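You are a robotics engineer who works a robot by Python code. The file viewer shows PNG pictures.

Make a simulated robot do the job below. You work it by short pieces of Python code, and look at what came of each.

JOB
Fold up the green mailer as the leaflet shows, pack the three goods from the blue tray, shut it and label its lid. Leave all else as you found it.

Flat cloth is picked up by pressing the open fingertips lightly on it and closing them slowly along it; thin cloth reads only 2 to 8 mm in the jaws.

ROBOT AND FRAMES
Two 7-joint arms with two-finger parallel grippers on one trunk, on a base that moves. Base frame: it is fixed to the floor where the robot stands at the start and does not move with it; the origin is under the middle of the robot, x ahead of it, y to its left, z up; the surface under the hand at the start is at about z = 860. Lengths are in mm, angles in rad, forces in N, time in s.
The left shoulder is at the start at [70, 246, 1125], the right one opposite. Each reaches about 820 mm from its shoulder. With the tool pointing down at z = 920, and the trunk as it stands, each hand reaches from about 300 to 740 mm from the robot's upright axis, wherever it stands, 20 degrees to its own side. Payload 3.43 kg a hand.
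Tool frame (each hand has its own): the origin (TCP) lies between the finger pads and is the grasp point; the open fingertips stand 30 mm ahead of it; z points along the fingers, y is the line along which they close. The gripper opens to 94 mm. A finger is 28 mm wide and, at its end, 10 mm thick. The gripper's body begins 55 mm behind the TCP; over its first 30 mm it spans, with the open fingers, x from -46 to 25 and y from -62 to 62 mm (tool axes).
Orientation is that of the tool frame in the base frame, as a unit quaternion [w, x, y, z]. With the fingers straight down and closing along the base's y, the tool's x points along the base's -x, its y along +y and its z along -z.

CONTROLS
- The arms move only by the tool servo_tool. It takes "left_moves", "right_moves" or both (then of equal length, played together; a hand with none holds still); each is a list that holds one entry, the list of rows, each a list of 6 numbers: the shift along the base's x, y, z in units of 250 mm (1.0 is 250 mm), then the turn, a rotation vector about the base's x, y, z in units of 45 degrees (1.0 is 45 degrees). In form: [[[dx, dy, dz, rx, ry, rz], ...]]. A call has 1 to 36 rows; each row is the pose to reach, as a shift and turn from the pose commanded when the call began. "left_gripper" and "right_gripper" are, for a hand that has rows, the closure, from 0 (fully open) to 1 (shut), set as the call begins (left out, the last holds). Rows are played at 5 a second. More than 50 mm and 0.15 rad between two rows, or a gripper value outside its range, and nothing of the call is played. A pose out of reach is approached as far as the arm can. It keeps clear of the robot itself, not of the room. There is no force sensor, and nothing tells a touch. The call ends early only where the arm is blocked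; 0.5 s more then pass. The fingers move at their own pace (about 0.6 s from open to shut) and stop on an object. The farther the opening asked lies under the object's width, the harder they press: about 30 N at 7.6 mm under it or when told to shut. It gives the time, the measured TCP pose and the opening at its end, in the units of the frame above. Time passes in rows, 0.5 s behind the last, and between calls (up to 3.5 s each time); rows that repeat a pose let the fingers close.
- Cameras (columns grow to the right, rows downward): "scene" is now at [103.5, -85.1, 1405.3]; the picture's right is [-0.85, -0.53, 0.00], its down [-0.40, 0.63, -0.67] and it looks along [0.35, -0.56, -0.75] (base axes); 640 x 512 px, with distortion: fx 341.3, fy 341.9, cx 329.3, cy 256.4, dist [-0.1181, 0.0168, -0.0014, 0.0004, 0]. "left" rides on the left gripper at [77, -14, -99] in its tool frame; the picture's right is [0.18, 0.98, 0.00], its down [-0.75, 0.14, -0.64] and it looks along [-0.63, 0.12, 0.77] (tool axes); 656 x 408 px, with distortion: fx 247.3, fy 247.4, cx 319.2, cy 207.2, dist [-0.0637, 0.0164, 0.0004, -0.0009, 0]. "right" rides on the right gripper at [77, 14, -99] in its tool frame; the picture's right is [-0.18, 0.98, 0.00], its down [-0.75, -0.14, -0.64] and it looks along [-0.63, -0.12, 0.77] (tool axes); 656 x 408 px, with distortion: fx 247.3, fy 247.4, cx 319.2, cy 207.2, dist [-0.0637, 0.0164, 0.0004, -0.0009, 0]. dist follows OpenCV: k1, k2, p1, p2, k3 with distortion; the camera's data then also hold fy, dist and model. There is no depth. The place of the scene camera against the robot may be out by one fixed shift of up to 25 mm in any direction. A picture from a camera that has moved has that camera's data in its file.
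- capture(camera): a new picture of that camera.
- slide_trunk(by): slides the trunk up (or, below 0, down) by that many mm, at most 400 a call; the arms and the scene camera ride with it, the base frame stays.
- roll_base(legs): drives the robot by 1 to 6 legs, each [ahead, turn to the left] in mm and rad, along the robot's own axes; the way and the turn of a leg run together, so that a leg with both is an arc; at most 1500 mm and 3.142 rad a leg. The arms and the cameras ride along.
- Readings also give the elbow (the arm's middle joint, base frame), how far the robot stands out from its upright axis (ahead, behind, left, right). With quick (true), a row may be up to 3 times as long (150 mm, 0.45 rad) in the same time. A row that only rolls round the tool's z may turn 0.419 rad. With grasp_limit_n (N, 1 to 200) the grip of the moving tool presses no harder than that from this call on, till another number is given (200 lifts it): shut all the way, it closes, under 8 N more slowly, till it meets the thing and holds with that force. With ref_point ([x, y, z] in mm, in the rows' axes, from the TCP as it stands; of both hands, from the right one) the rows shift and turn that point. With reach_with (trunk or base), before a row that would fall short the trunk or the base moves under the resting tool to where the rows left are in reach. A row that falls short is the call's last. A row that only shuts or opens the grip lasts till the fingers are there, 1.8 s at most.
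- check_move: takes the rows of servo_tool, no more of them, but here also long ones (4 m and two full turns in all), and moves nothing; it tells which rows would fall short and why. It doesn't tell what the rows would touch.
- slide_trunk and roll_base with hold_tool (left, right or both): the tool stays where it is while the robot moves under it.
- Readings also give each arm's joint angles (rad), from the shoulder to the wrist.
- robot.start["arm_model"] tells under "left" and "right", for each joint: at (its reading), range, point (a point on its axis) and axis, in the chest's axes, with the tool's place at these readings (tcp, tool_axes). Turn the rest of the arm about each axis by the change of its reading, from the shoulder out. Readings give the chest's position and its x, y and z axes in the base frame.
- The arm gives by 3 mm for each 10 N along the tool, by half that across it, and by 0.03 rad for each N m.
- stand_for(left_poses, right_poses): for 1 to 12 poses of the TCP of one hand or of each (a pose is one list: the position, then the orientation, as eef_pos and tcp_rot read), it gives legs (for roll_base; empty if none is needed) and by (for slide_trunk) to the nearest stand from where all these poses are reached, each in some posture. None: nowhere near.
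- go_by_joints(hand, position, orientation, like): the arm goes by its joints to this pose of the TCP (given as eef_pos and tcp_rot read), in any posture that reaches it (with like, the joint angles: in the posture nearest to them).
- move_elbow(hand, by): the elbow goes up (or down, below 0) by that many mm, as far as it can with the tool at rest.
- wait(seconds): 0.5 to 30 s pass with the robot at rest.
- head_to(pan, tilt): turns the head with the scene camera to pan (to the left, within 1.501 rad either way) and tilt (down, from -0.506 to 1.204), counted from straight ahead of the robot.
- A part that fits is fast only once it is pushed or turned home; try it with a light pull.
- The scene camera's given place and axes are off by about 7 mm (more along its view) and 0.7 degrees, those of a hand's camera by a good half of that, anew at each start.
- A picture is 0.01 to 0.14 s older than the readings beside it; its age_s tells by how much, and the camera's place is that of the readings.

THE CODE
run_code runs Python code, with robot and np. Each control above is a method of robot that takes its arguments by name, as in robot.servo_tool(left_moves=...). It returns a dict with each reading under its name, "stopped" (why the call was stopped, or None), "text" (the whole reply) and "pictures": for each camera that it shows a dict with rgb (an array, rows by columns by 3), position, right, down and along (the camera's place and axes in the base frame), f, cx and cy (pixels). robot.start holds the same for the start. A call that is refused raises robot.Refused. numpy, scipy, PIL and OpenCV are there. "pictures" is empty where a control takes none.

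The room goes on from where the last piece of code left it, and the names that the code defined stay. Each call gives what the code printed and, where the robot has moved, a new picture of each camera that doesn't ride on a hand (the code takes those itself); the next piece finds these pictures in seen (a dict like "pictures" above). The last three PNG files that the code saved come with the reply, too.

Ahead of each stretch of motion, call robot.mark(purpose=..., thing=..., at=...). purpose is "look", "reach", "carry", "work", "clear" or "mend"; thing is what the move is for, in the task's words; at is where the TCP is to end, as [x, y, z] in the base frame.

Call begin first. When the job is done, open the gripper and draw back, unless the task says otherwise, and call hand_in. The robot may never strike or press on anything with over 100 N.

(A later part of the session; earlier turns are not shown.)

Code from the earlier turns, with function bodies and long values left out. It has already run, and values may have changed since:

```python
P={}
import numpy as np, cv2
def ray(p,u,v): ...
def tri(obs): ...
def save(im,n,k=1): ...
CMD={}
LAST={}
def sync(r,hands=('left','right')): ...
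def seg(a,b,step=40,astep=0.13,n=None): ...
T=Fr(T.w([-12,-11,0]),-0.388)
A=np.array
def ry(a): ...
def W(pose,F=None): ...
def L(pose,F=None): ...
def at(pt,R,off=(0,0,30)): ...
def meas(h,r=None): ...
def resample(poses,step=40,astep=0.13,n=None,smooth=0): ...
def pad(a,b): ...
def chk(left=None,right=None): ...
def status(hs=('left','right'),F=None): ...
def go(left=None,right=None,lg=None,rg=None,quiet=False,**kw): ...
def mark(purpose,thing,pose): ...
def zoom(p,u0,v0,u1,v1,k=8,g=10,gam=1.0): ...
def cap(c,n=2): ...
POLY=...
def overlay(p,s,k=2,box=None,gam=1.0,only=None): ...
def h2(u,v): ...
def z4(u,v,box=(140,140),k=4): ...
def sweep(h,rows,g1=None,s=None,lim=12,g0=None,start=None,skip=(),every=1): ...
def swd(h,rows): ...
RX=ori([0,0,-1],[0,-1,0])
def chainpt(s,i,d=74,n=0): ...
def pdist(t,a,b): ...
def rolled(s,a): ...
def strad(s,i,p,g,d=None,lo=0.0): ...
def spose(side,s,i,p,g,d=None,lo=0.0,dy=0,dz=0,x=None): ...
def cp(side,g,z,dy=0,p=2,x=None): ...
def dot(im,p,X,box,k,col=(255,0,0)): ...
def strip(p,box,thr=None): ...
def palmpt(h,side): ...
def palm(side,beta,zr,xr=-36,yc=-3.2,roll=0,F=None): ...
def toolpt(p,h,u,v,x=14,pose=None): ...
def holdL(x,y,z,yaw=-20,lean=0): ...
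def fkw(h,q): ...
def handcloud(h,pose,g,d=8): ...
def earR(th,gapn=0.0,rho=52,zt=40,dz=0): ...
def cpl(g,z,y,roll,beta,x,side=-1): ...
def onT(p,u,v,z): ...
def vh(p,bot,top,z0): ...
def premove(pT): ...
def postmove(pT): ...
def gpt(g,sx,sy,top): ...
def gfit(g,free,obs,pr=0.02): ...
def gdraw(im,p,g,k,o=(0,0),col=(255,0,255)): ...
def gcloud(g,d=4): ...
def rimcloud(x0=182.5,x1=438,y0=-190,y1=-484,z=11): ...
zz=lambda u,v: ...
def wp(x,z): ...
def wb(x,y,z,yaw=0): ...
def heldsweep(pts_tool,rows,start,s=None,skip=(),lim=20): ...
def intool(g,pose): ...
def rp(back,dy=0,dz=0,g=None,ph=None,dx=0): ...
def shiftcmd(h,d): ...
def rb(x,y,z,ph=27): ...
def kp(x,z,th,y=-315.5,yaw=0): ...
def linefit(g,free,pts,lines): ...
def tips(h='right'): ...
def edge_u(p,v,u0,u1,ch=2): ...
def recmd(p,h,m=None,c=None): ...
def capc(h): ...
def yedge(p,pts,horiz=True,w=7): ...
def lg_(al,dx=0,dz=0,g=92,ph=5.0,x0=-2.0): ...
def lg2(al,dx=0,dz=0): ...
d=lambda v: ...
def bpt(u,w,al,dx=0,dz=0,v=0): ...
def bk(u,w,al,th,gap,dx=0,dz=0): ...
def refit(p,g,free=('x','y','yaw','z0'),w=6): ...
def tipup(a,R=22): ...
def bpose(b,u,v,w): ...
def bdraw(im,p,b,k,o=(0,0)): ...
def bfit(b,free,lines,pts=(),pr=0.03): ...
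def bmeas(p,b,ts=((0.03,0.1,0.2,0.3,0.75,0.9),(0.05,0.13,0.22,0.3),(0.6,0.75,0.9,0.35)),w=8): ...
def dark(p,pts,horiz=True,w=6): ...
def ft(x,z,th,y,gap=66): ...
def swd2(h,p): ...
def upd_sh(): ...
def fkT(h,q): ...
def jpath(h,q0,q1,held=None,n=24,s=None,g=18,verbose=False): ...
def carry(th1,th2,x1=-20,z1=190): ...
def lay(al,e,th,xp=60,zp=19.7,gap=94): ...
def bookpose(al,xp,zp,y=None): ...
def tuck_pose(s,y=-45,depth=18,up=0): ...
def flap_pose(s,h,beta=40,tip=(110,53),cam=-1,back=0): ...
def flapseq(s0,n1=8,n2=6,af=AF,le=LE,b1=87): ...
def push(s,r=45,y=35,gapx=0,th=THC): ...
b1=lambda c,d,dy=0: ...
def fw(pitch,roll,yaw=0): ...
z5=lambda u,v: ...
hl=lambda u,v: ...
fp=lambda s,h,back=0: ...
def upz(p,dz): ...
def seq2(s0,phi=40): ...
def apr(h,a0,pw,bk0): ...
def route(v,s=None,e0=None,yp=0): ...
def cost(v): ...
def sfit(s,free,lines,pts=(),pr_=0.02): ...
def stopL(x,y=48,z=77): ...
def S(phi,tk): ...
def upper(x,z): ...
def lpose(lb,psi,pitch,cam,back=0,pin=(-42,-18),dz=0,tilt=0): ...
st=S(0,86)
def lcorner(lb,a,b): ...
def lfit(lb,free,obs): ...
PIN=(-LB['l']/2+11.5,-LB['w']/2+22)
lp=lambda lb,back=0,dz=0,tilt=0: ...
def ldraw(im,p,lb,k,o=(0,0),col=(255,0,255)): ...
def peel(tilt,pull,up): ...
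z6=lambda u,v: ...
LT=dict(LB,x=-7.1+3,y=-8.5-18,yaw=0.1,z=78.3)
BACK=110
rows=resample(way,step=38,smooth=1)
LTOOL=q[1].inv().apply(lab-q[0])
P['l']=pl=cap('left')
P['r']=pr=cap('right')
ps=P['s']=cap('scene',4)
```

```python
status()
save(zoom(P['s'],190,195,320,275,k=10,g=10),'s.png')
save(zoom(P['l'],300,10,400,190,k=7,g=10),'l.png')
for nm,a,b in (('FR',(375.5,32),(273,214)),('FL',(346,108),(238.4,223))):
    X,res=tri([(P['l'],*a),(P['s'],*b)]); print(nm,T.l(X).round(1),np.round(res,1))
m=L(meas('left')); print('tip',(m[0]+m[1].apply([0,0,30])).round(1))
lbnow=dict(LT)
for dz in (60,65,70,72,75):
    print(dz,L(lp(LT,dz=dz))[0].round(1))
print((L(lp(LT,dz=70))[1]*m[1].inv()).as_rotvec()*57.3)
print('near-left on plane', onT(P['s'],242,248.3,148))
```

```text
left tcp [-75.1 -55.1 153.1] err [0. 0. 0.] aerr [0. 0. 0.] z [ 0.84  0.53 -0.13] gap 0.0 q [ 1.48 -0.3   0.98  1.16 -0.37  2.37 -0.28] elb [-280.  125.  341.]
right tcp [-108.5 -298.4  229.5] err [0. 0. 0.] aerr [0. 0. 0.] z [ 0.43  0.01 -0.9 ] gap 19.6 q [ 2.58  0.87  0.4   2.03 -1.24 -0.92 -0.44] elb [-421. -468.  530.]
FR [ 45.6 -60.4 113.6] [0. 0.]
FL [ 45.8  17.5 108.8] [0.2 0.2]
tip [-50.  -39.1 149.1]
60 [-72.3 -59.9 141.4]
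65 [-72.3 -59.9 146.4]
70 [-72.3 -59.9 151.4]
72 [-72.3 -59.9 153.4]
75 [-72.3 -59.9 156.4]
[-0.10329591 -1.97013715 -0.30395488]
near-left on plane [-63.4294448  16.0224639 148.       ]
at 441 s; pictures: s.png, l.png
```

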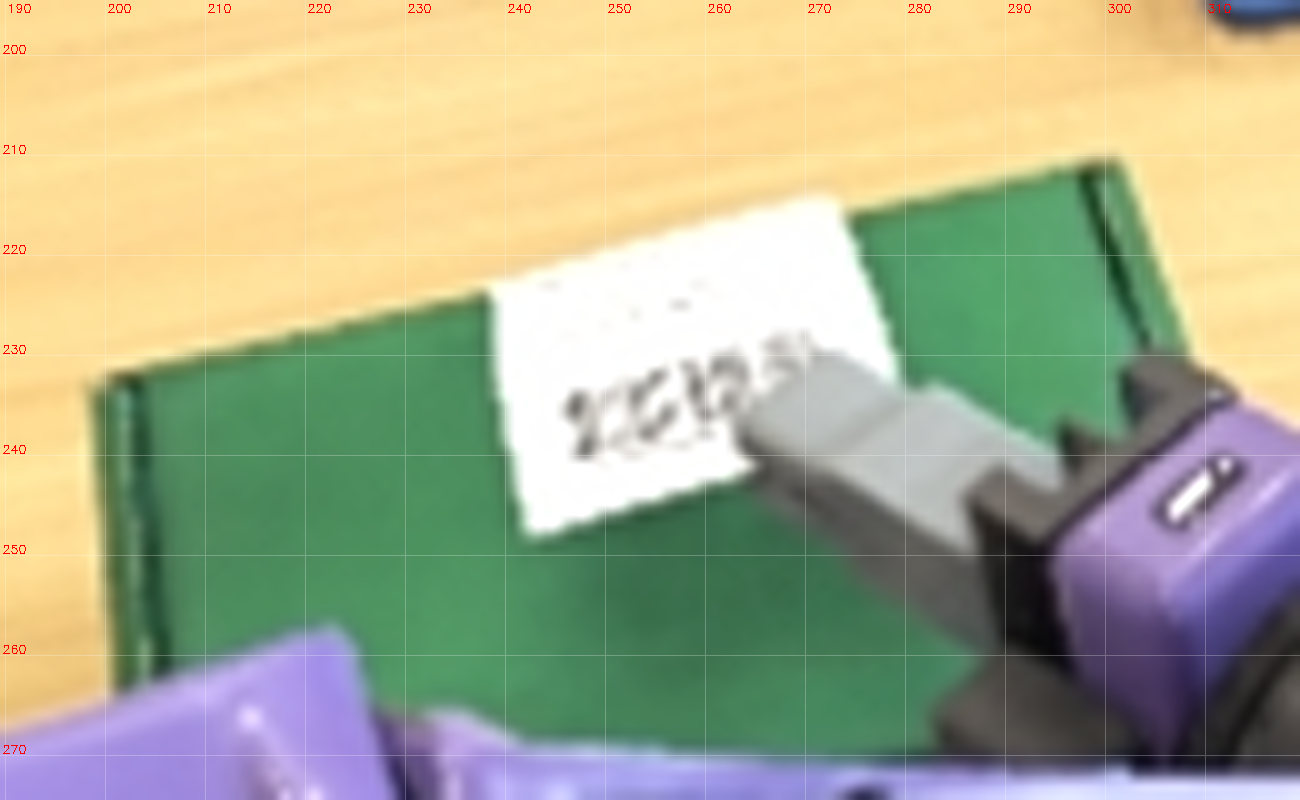

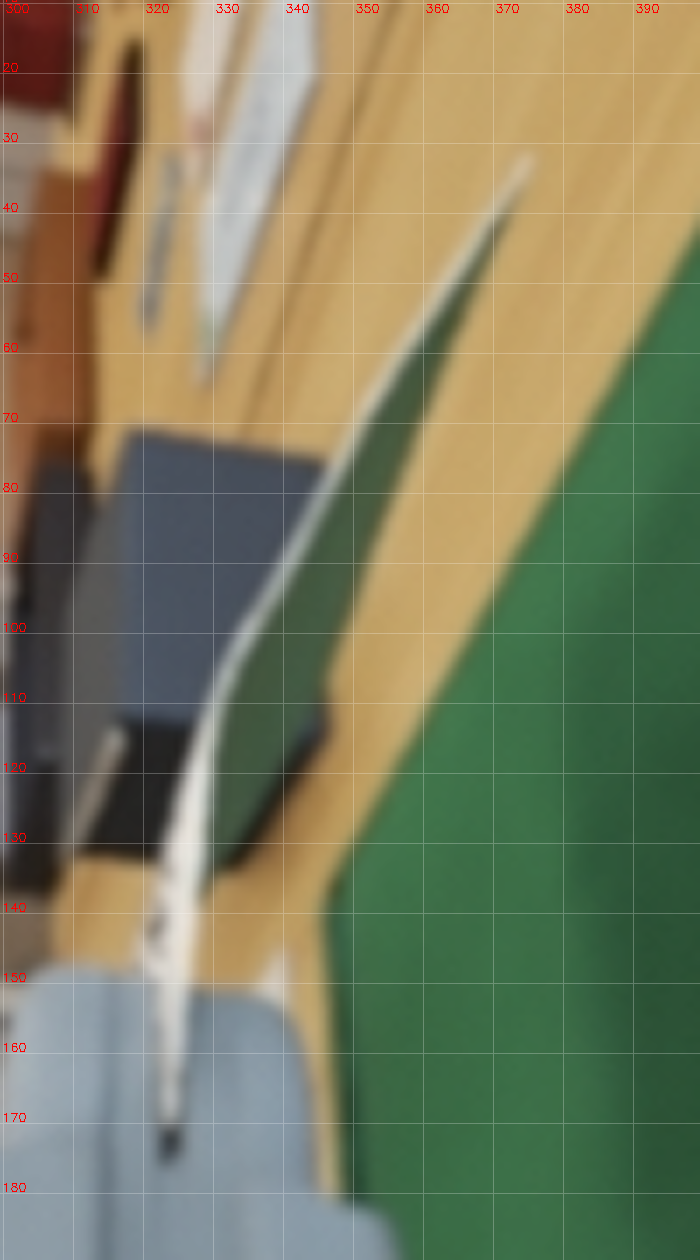

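```python
ims=[cap('left')['rgb'].astype(float) for _ in range(4)]; im=np.mean(ims,0)
pts=[]
for v in range(34,170,3):
    # follow the white edge: max of blue channel near the expected column
    ue=np.interp(v,[32,65,88,108,135,171],[375.5,354,341,330,325,324])
    u0=int(ue)-4; row=im[v,u0:u0+9,2]; k=row.argmax(); w=np.clip(row-row.max()+25,0,None); u=u0+(w*np.arange(9)).sum()/w.sum()
    o=T.l(P['l']['position']); d=T.l(A(P['l']['position'])+ray(P['l'],u,v))-o
    X=o+d*(-60.6-o[1])/d[1]; pts.append([X[0],X[2]])
pts=A(pts); print(pts.round(1).tolist())
import matplotlib
```

```text
[[43.0, 115.2], [39.7, 117.2], [36.4, 119.0], [33.3, 120.7], [30.2, 122.1], [27.2, 123.7], [24.3, 125.2], [21.4, 126.9], [18.5, 128.2], [15.7, 129.9], [13.0, 131.2], [10.3, 132.5], [7.6, 133.8], [5.1, 134.8], [2.6, 135.8], [0.1, 136.8], [-2.3, 138.0], [-4.7, 139.0], [-7.1, 140.0], [-9.4, 141.0], [-11.7, 142.1], [-14.0, 143.4], [-16.3, 144.5], [-18.5, 145.4], [-20.6, 146.3], [-22.7, 147.0], [-24.8, 147.6], [-26.8, 148.0], [-28.8, 148.4], [-30.7, 148.8], [-32.6, 149.1], [-34.5, 149.4], [-36.4, 149.8], [-38.2, 149.9], [-40.1, 150.3], [-41.9, 150.5], [-43.7, 150.5], [-45.4, 150.7], [-47.2, 151.4], [-48.9, 151.2], [-50.6, 151.3], [-52.3, 151.2], [-54.0, 151.5], [-55.7, 152.0], [-57.3, 151.6], [-58.9, 151.4]]
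Traceback (most recent call last):
  File "code308", line 11, in <module>
    import matplotlib
ModuleNotFoundError: No module named 'matplotlib'
at 441 s; pictures: none, as the robot has not moved
```

```python
cv=np.full((600,1300,3),255,np.uint8)
for x,z in pts: cv2.circle(cv,(int((x+70)*10),int((160-z)*10)),3,(0,0,0),-1)
for x in range(-60,60,10): cv2.putText(cv,str(x),(int((x+70)*10),590),0,0.5,(255,0,0),1); cv2.line(cv,(int((x+70)*10),0),(int((x+70)*10),570),(220,220,220),1)
save(cv,'r.png')
for z in (74,76,78): print(z,onT(P['s'],198.5,233.3,z).round(1),onT(P['s'],301.5,210.3,z).round(1))
X,res=tri([(P['l'],345.5,137),(P['s'],198.5,233.3)]); print(T.l(X).round(1),res)
save(overlay(P['l'],st,2,only=['lid','f','sr','sl','b']),'l.png')
save(overlay(P['s'],st,9,box=(185,195,325,285),only=['lid','f','sr','sl','b']),'s.png')
print(POLY['lid'],POLY['b'])
```

```text
74 [ 75.7 113.7  74. ] [  79.1 -130.9   74. ]
76 [ 73.7 113.2  76. ] [  77.  -130.5   76. ]
78 [ 71.7 112.7  78. ] [  75.  -130.1   78. ]
[ 77.  113.2  75.4] [np.float64(1.9311964000960895), np.float64(1.931196400095961)]
[(0, -109), (154, -109), (154, 109), (0, 109)] [(0, -117), (74, -117), (74, 117), (0, 117)]
at 441 s; pictures: r.png, l.png, s.png
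```

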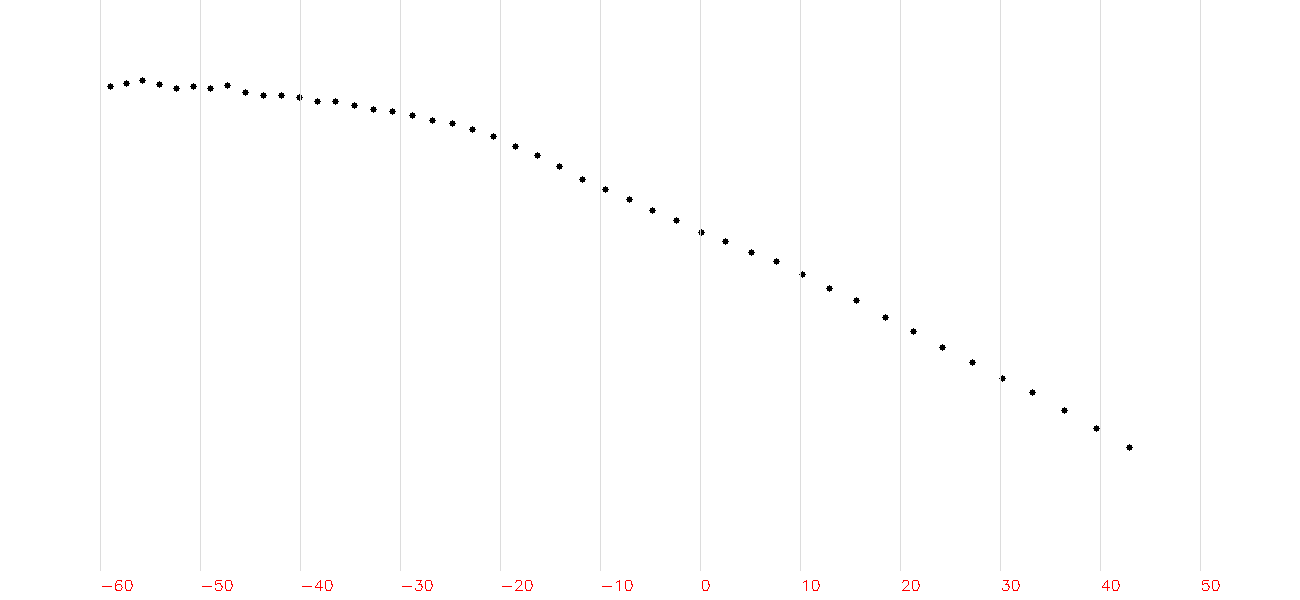

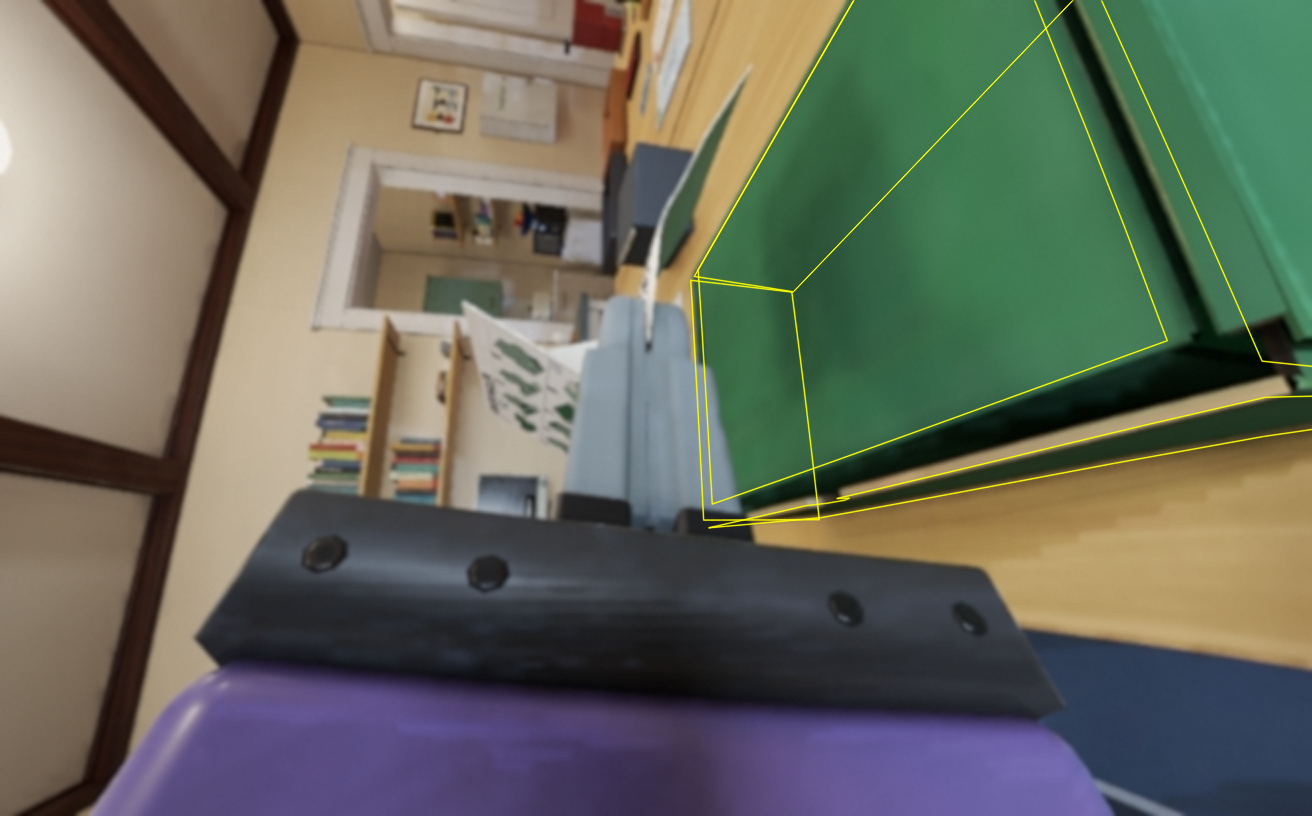

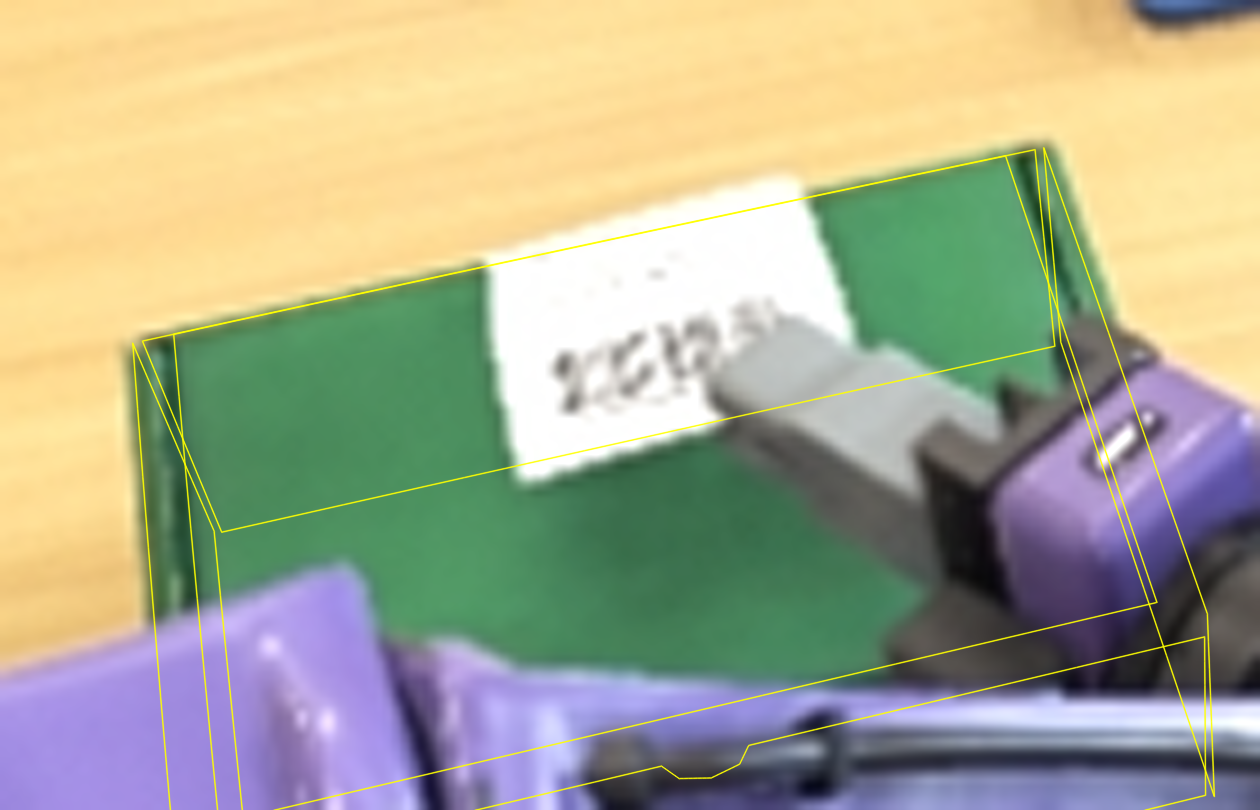

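```python
from scipy.spatial import cKDTree
def boxpts(lo,hi,s=6):
    g=[np.linspace(a,b,max(2,int((b-a)/s)+1)) for a,b in zip(lo,hi)]
    X=np.stack(np.meshgrid(*g,indexing='ij'),-1).reshape(-1,3)
    return X[(np.isclose(X,lo)|np.isclose(X,hi)).any(1)]
def handpts(h,g):
    s=-1 if h=='left' else 1
    return np.vstack([boxpts([-14,g/2,5],[14,g/2+10,30],4),boxpts([-14,-g/2-10,5],[14,-g/2,30],4),
        boxpts([-16,g/2,-55],[16,g/2+24,5]),boxpts([-16,-g/2-24,-55],[16,-g/2,5]),
        boxpts([-46,-62,-85],[25,62,-55]),boxpts([-46,-46,-230],[46,46,-85],8),boxpts([25,s*14-22,-135],[100,s*14+22,-85])])
def hh(lrows,rrows,gl=0,gr=20):
    if lrows and rrows: lrows,rrows=pad(lrows,rrows)
    lrows=lrows or [CMD['left']]*len(rrows); rrows=rrows or [CMD['right']]*len(lrows)
    a=handpts('left',gl); b=handpts('right',gr); out=[]
    for p,q in zip(lrows,rrows):
        out.append(int(cKDTree(p[0]+p[1].apply(a)).query(q[0]+q[1].apply(b))[0].min()))
    print('hand-hand',out)
RP=ry(-22)*RX
print(RP.as_matrix().round(2))
sy=1 if RP.apply([0,1,0])[2]<0 else -1
GR=20
def dab(x,z,y=-26.5,R=None): return W(at([x,y,z],RP if R is None else R,(0,sy*(GR/2+10),30)))
lt1=lp(dict(LT,x=LT['x']+4.3),dz=43,tilt=2)
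rh=dab(43.5,120)
print(L(lt1)[0].round(1),L(rh)[0].round(1))
mid=W((A([35,-215,200.]),RP))
rr=resample([CMD['right'],mid,rh],step=38,smooth=2)
n=len(rr)
lr=seg(CMD['left'],lt1,n=5); lr=lr+[lr[-1]]*(n-5)
hh(lr,rr); print(swd('right',rr)); sweep('right',rr); sweep('left',lr); chk(lr,rr)
```

```text
[[ 0.   -0.93  0.37]
 [-1.    0.    0.  ]
 [ 0.   -0.37 -0.93]]
[-67.8 -59.9 126.8] [ 50.8 -26.5 155.3]
hand-hand [58, 48, 51, 54, 57, 54, 57, 53, 47, 45]
[413, 444, 474, 502, 525, 541, 555, 567, 581, 596]
right 10 rows: clear
left 10 rows: clear
every row is in reach
at 441 s; pictures: scene
```

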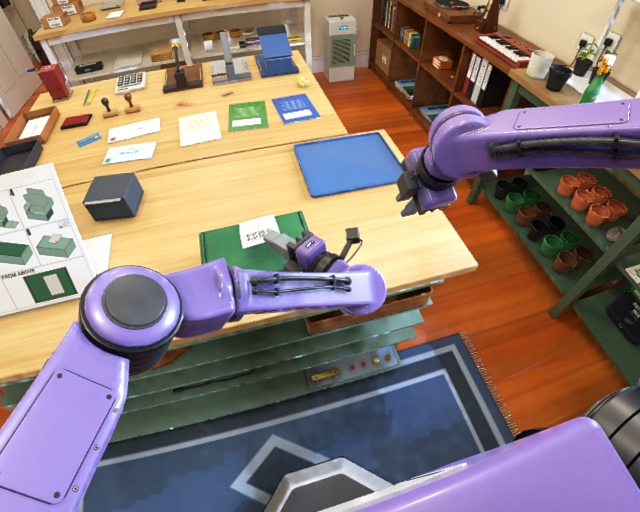

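```python
mark('carry','label onto the lid',lt1)
go(lr,rr)
P['l']=cap('left'); P['s']=cap('scene'); P['r']=cap('right')
save(ldraw(overlay(P['l'],st,2,only=['lid']),P['l'],LT,2),'l.png'); save(ldraw(overlay(P['r'],st,2,only=['lid']),P['r'],LT,2),'r.png')
save(ldraw(overlay(P['s'],st,7,box=(175,165,345,295),only=['lid']),P['s'],LT,7,(175,165)),'s.png')
```

```text
t 444.2 chest [-638.1  -10.1  380.9]
left tcp [-63.7 -59.9 128.1] err [4.1 0.  1.3] aerr [ 0.2 -0.2 -0.2] z [ 0.84  0.53 -0.13] gap 0.0 q [ 1.39 -0.34  0.98  1.03 -0.38  2.28 -0.25] elb [-288.  117.  316.]
right tcp [ 56.9 -27.4 154.7] err [ 6.1 -0.9 -0.6] aerr [0.1 0.1 0.2] z [ 0.37  0.   -0.93] gap 19.6 q [ 1.76 -0.1   0.81  0.77 -0.81 -1.1  -0.49] elb [-265. -205.  416.]
at 444 s; pictures: scene, l.png, r.png, s.png
```

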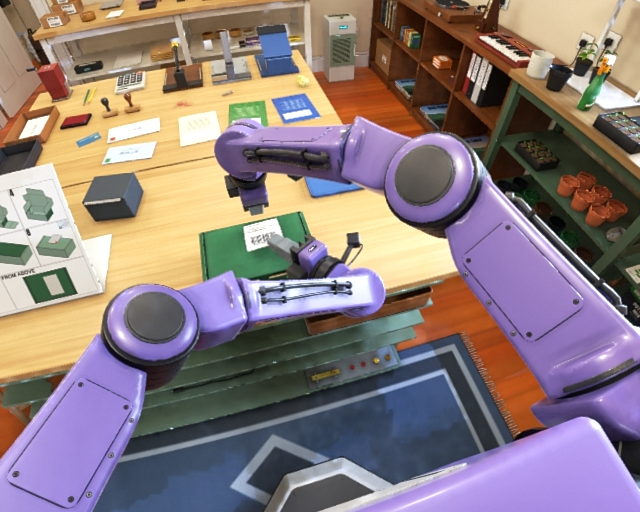

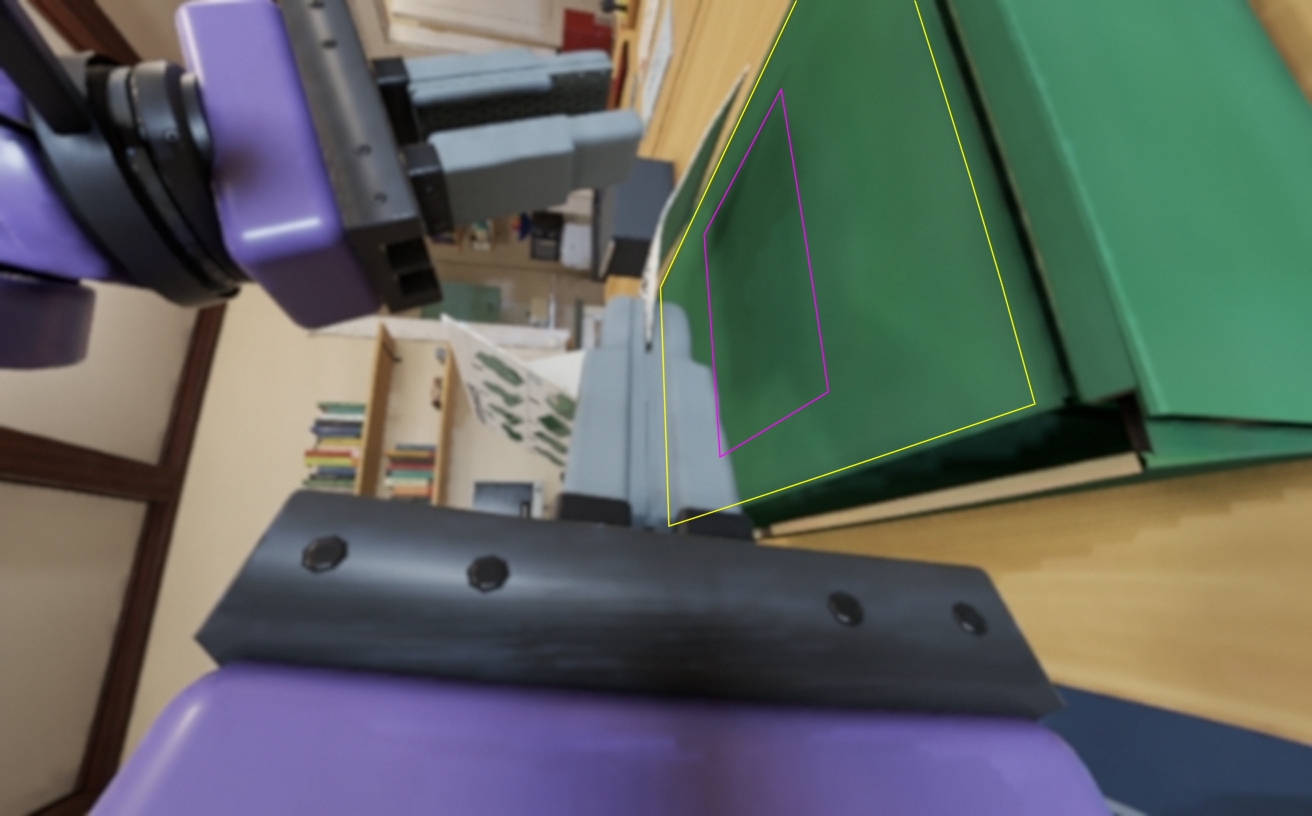

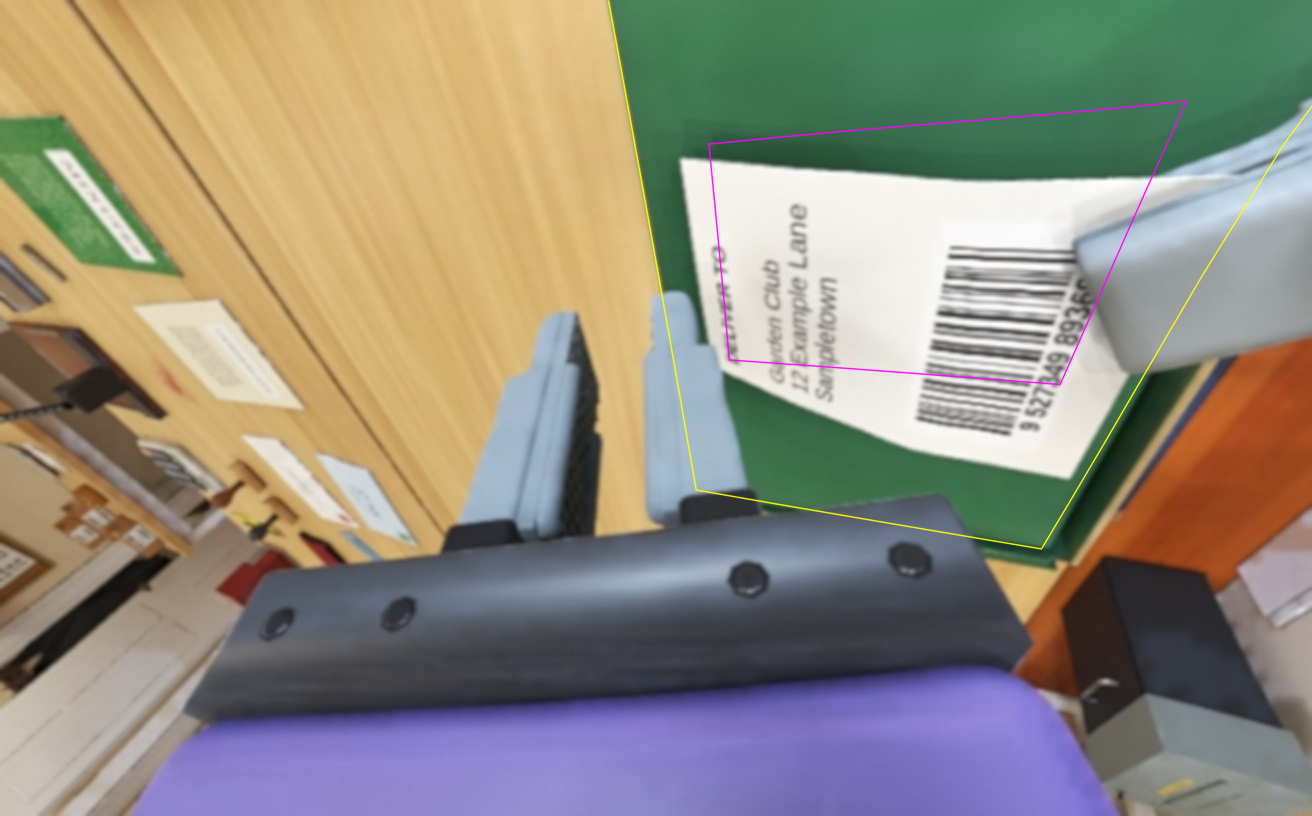

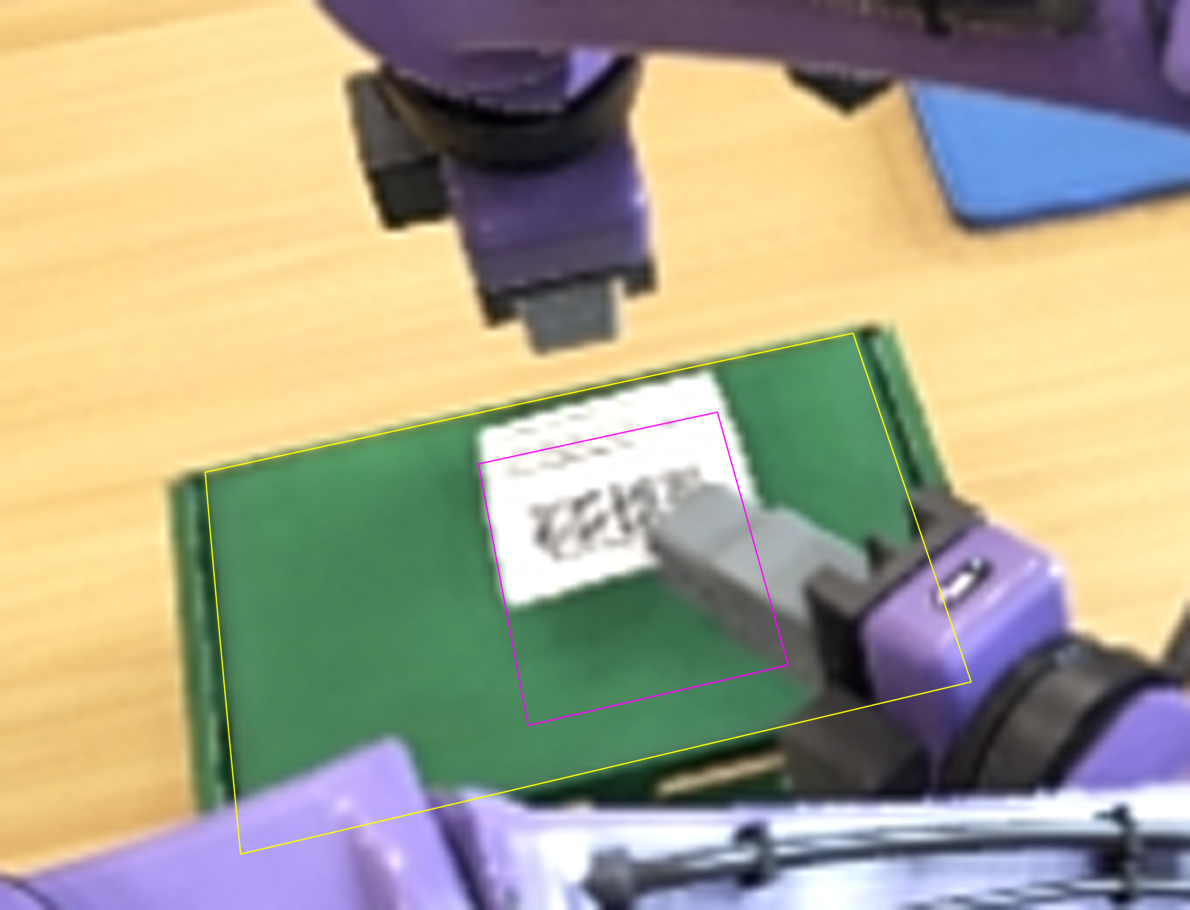

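```python
shiftcmd('left',[4.1,0,1.3]); shiftcmd('right',[6.1,-0.9,-0.6]); status()
zs=lambda u,v: z4(u,v,(175,165),7)
for nm,obs in (('FR',[(P['r'],*h2(681,158)),(P['l'],*h2(748,65)),(P['s'],*zs(715,370))]),('FL',[(P['r'],*h2(722,371)),(P['s'],*zs(478,430))]),('NL',[(P['r'],*h2(1069,478)),(P['s'],*zs(510,607))])):
    X,res=tri(obs); print(nm,T.l(X).round(1),np.round(res,1))
for nm,obs in (('lidFL',[(P['r'],*h2(1057,548)),(P['l'],*h2(700,545))]),):
    pass
print('rear edge',onT(P['r'],*h2(609,0),77).round(1),onT(P['r'],*h2(662,290),77).round(1))
print('lid front left',onT(P['r'],*h2(1056,548),77).round(1))
print('lid front right',onT(P['l'],*h2(1066,402),77).round(1))
save(zoom(P['r'],330,60,640,300,k=4,g=20),'r.png')
```

```text
left tcp [-63.7 -59.9 128.1] err [ 0.  0. -0.] aerr [ 0.2 -0.2 -0.2] z [ 0.84  0.53 -0.13] gap 0.0 q [ 1.39 -0.34  0.98  1.03 -0.38  2.28 -0.25] elb [-288.  117.  316.]
right tcp [ 56.9 -27.4 154.7] err [-0. -0. -0.] aerr [0.1 0.1 0.2] z [ 0.37  0.   -0.93] gap 19.6 q [ 1.76 -0.1   0.81  0.77 -0.81 -1.1  -0.49] elb [-265. -205.  416.]
FR [ 55.5 -67.2  91.1] [1.5 0.9 1. ]
FL [50.   9.6 92. ] [1.2 1.2]
NL [-51.5   8.7 123.9] [0.1 0.1]
rear edge [  74.6 -104.9   77. ] [ 74.2 -16.2  77. ]
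lid front left [-83.6  97.8  77. ]
lid front right [ -80.3 -122.6   77. ]
at 444 s; pictures: r.png
```

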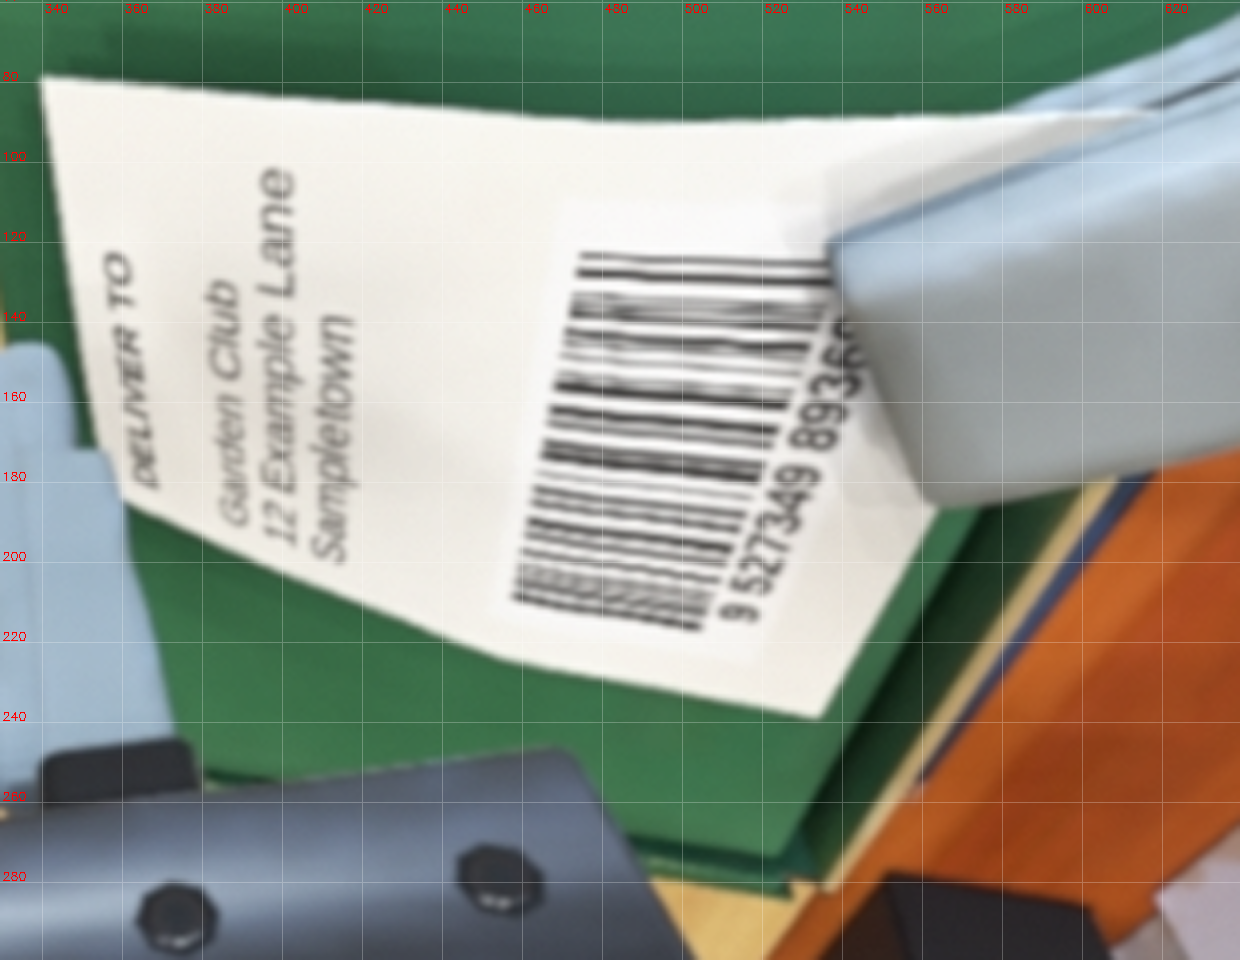

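```python
Rl=CMD['left'][1]; print(L(lp(LT,dz=13,tilt=2))[0].round(1))
pl=lambda x,y,z:(T.w([x,y,z]),Rl)
lr=[pl(-65.3,-60.7,121.5),pl(-66,-61,115),pl(-67.5,-61,109),pl(-69,-61,103),pl(-70,-61,98.5),pl(-70.3,-61,97)]
YC=-29
rr=[dab(48,116,YC),dab(46,110,YC),dab(44,103,YC),dab(43,96,YC),dab(42,90,YC),dab(42,85,YC),dab(42,80,YC),dab(42,77.5,YC),dab(42,75.8,YC)]
hh(lr,rr); sweep('left',lr); sweep('right',rr); chk(lr,rr)
```

```text
[-72.1 -59.9  96.8]
hand-hand [46, 46, 45, 45, 44, 41, 38, 37, 36]
left 6 rows: f+/lid 6.4[9.0], f+/tk 6.9[9.0], f+/f 9.0[9.0]
right 9 rows: f+/lid 0.8[12.0], f-/lid 11.6[12.0]
every row is in reach
at 444 s; pictures: scene
```

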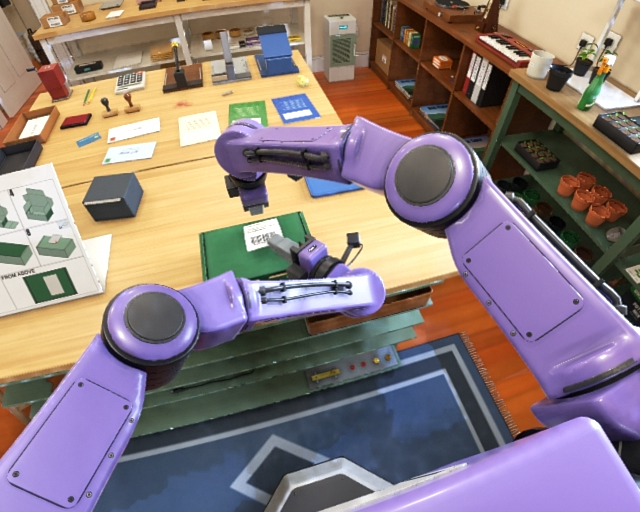

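```python
mark('carry','label onto the lid',lr[-1])
go(lr,rr[:6])
def look3():
    P['l']=cap('left'); P['s']=cap('scene'); P['r']=cap('right')
    save(ldraw(overlay(P['l'],st,2,only=['lid']),P['l'],LT,2),'l.png'); save(ldraw(overlay(P['r'],st,2,only=['lid']),P['r'],LT,2),'r.png')
    save(ldraw(overlay(P['s'],st,7,box=(175,165,345,295),only=['lid']),P['s'],LT,7,(175,165)),'s.png')
look3()
```

```text
t 445.9 chest [-638.   -10.2  380.9]
left tcp [-69.6 -61.   98.4] err [0.7 0.  1.4] aerr [ 0.2 -0.2 -0.2] z [ 0.84  0.53 -0.13] gap 0.0 q [ 1.3  -0.36  0.95  0.95 -0.39  2.24 -0.2 ] elb [-297.  108.  291.]
right tcp [ 47.2 -27.5 122.7] err [-2.1  1.5  2.4] aerr [0.1 0.1 0.1] z [ 0.37  0.   -0.93] gap 19.6 q [ 1.74 -0.1   0.77  0.83 -0.85 -1.02 -0.46] elb [-261. -208.  407.]
at 446 s; pictures: scene, l.png, r.png, s.png
```

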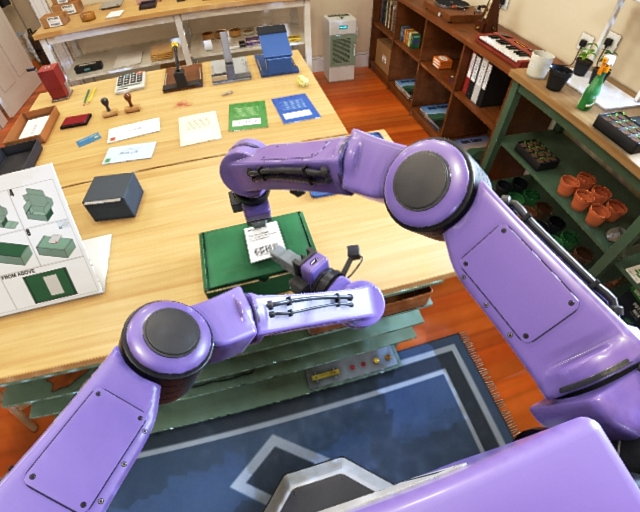

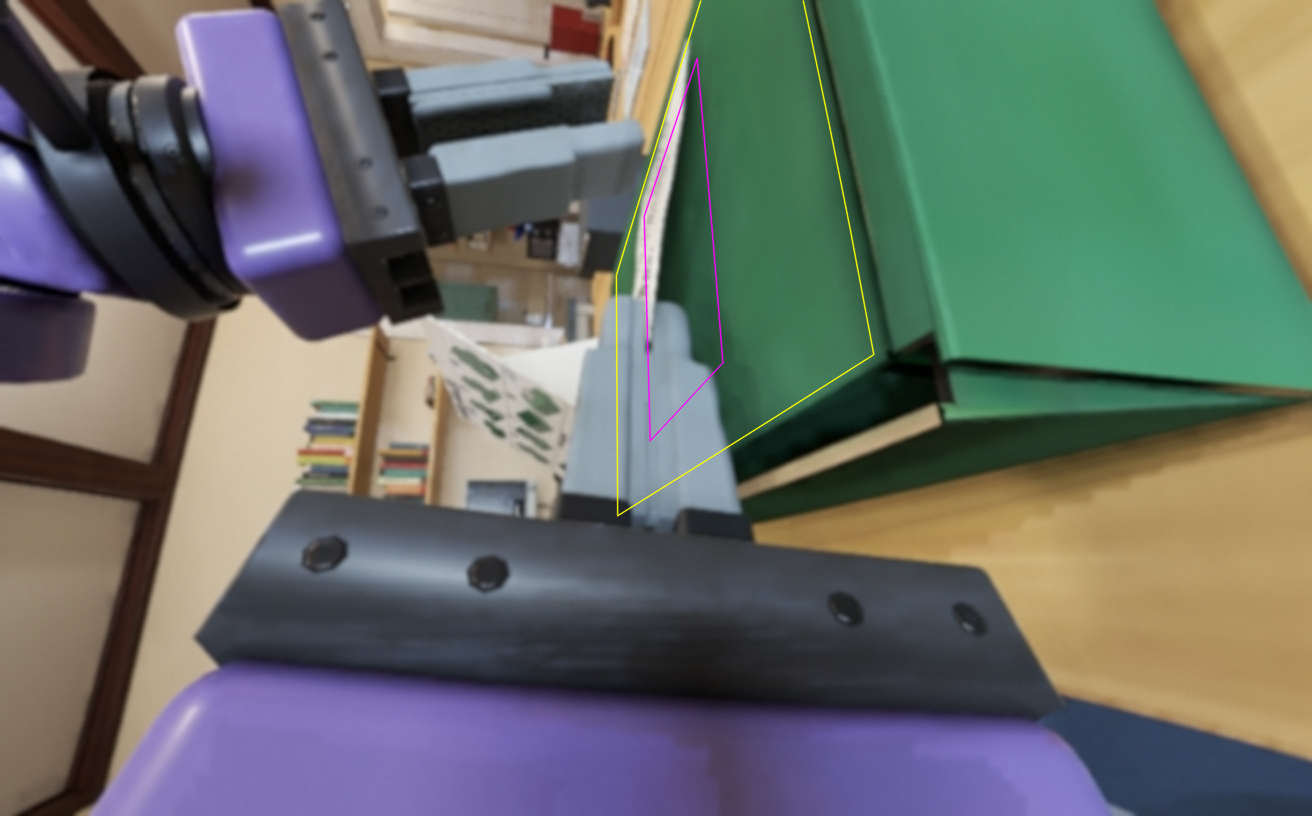

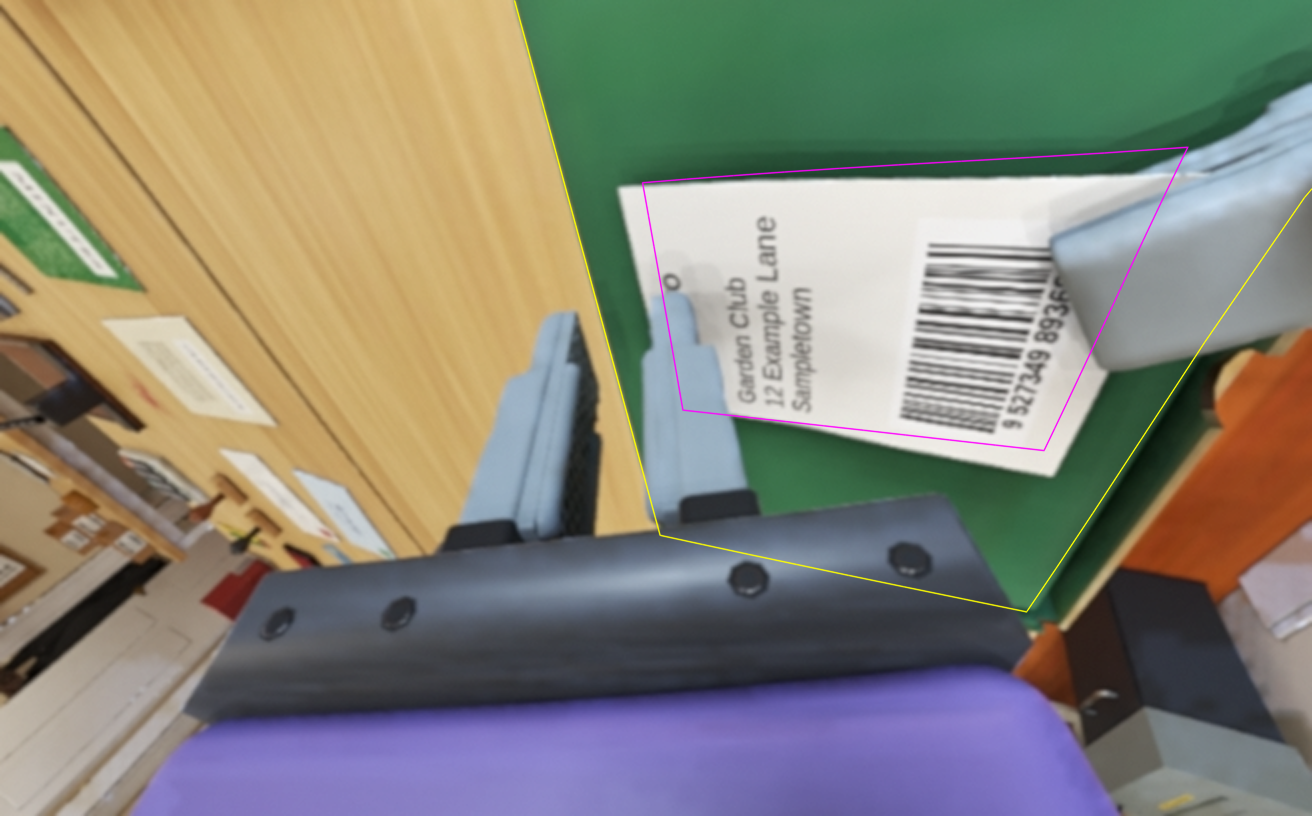

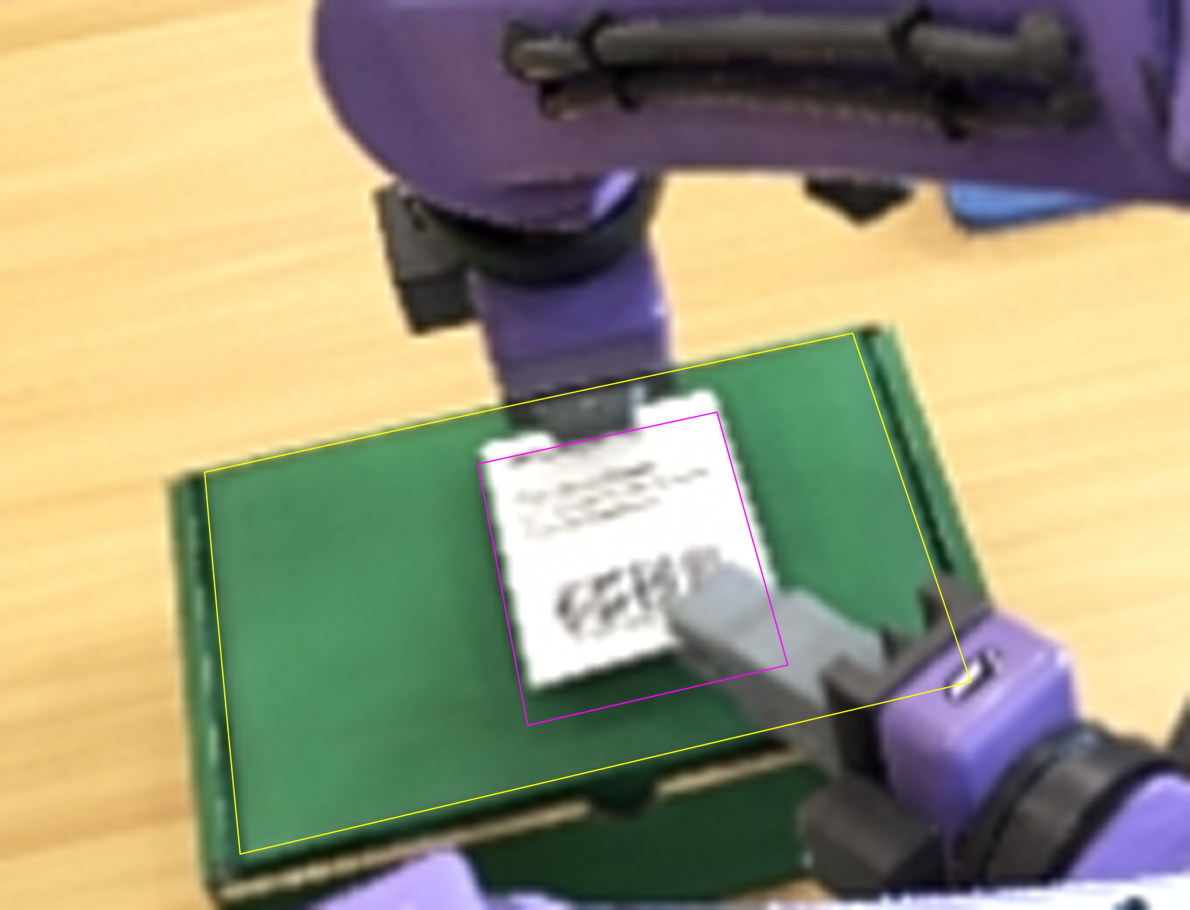

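```python
for nm,obs in (('FR',[(P['r'],*h2(618,186)),(P['s'],*zs(712,391))]),('NL',[(P['r'],*h2(1054,477)),(P['s'],*zs(529,692))])):
    X,res=tri(obs); print(nm,T.l(X).round(1),np.round(res,1))
print('FR on lid',onT(P['r'],*h2(618,186),78).round(1),onT(P['s'],*zs(712,391),78).round(1),'FL',onT(P['s'],*zs(481,443),78).round(1))
print('rear edge',onT(P['r'],*h2(515,0),77).round(1),onT(P['r'],*h2(600,330),77).round(1))
print('lid front',onT(P['r'],*h2(1048,590),77).round(1),onT(P['r'],*h2(1205,360),77).round(1))
save(zoom(P['l'],300,10,400,190,k=7,g=10),'l.png')
save(zoom(cap('scene'),190,195,330,305,k=9,g=10),'s.png')
r=robot.check_move(right_moves=[[[0,0,0,0,0,0]]]); print(r['text'])
print(LAST['_text'])
```

```text
FR [ 55.9 -66.2  82.1] [0.4 0.4]
NL [-57.7   9.6  92. ] [0.2 0.2]
FR on lid [ 57.7 -65.3  78. ] [ 60.4 -66.2  78. ] FL [59.3 10.9 78. ]
rear edge [  74.5 -109.1   77. ] [ 76.2 -18.3  77. ]
lid front [-80.8  82.6  77. ] [-80.8 -19.5  77. ]
every row is in reach
time_s: 445.9
left_eef_pos: [274.3, -630.8, 958.4]
left_tcp_rot: [-0.509, 0.57, -0.49, 0.42]
left_finger_gap: 0.0
left_joint angles: [1.299, -0.365, 0.948, 0.949, -0.387, 2.239, -0.199]
left_elbow: [127.2, -388.4, 1151.4]
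right_eef_pos: [395.0, -644.0, 982.7]
right_tcp_rot: [0.107, -0.548, 0.815, -0.157]
right_finger_gap: 19.6
right_joint angles: [1.744, -0.099, 0.766, 0.827, -0.853, -1.021, -0.457]
right_elbow: [41.6, -694.6, 1267.2]
left joints allow a turn about the tool's z of: [0.524, -3.665]
right joints allow a turn about the tool's z of: [3.84, -2.793]
trunk travel left (down, up): [-818.0, 22.0]
robot x, y, heading: [-212.6, -375.7, -0.393]
stands out: [694.0, 276.0, 316.0, 309.0]
chest position: [-232.7, -368.7, 1240.9]
chest axes: [[0.9249, -0.3799, 0.0165], [0.38, 0.925, 0.0], [-0.0152, 0.0063, 0.9999]]
head pan, tilt: [-0.279, 0.922]
at 446 s; pictures: scene, l.png, s.png
```

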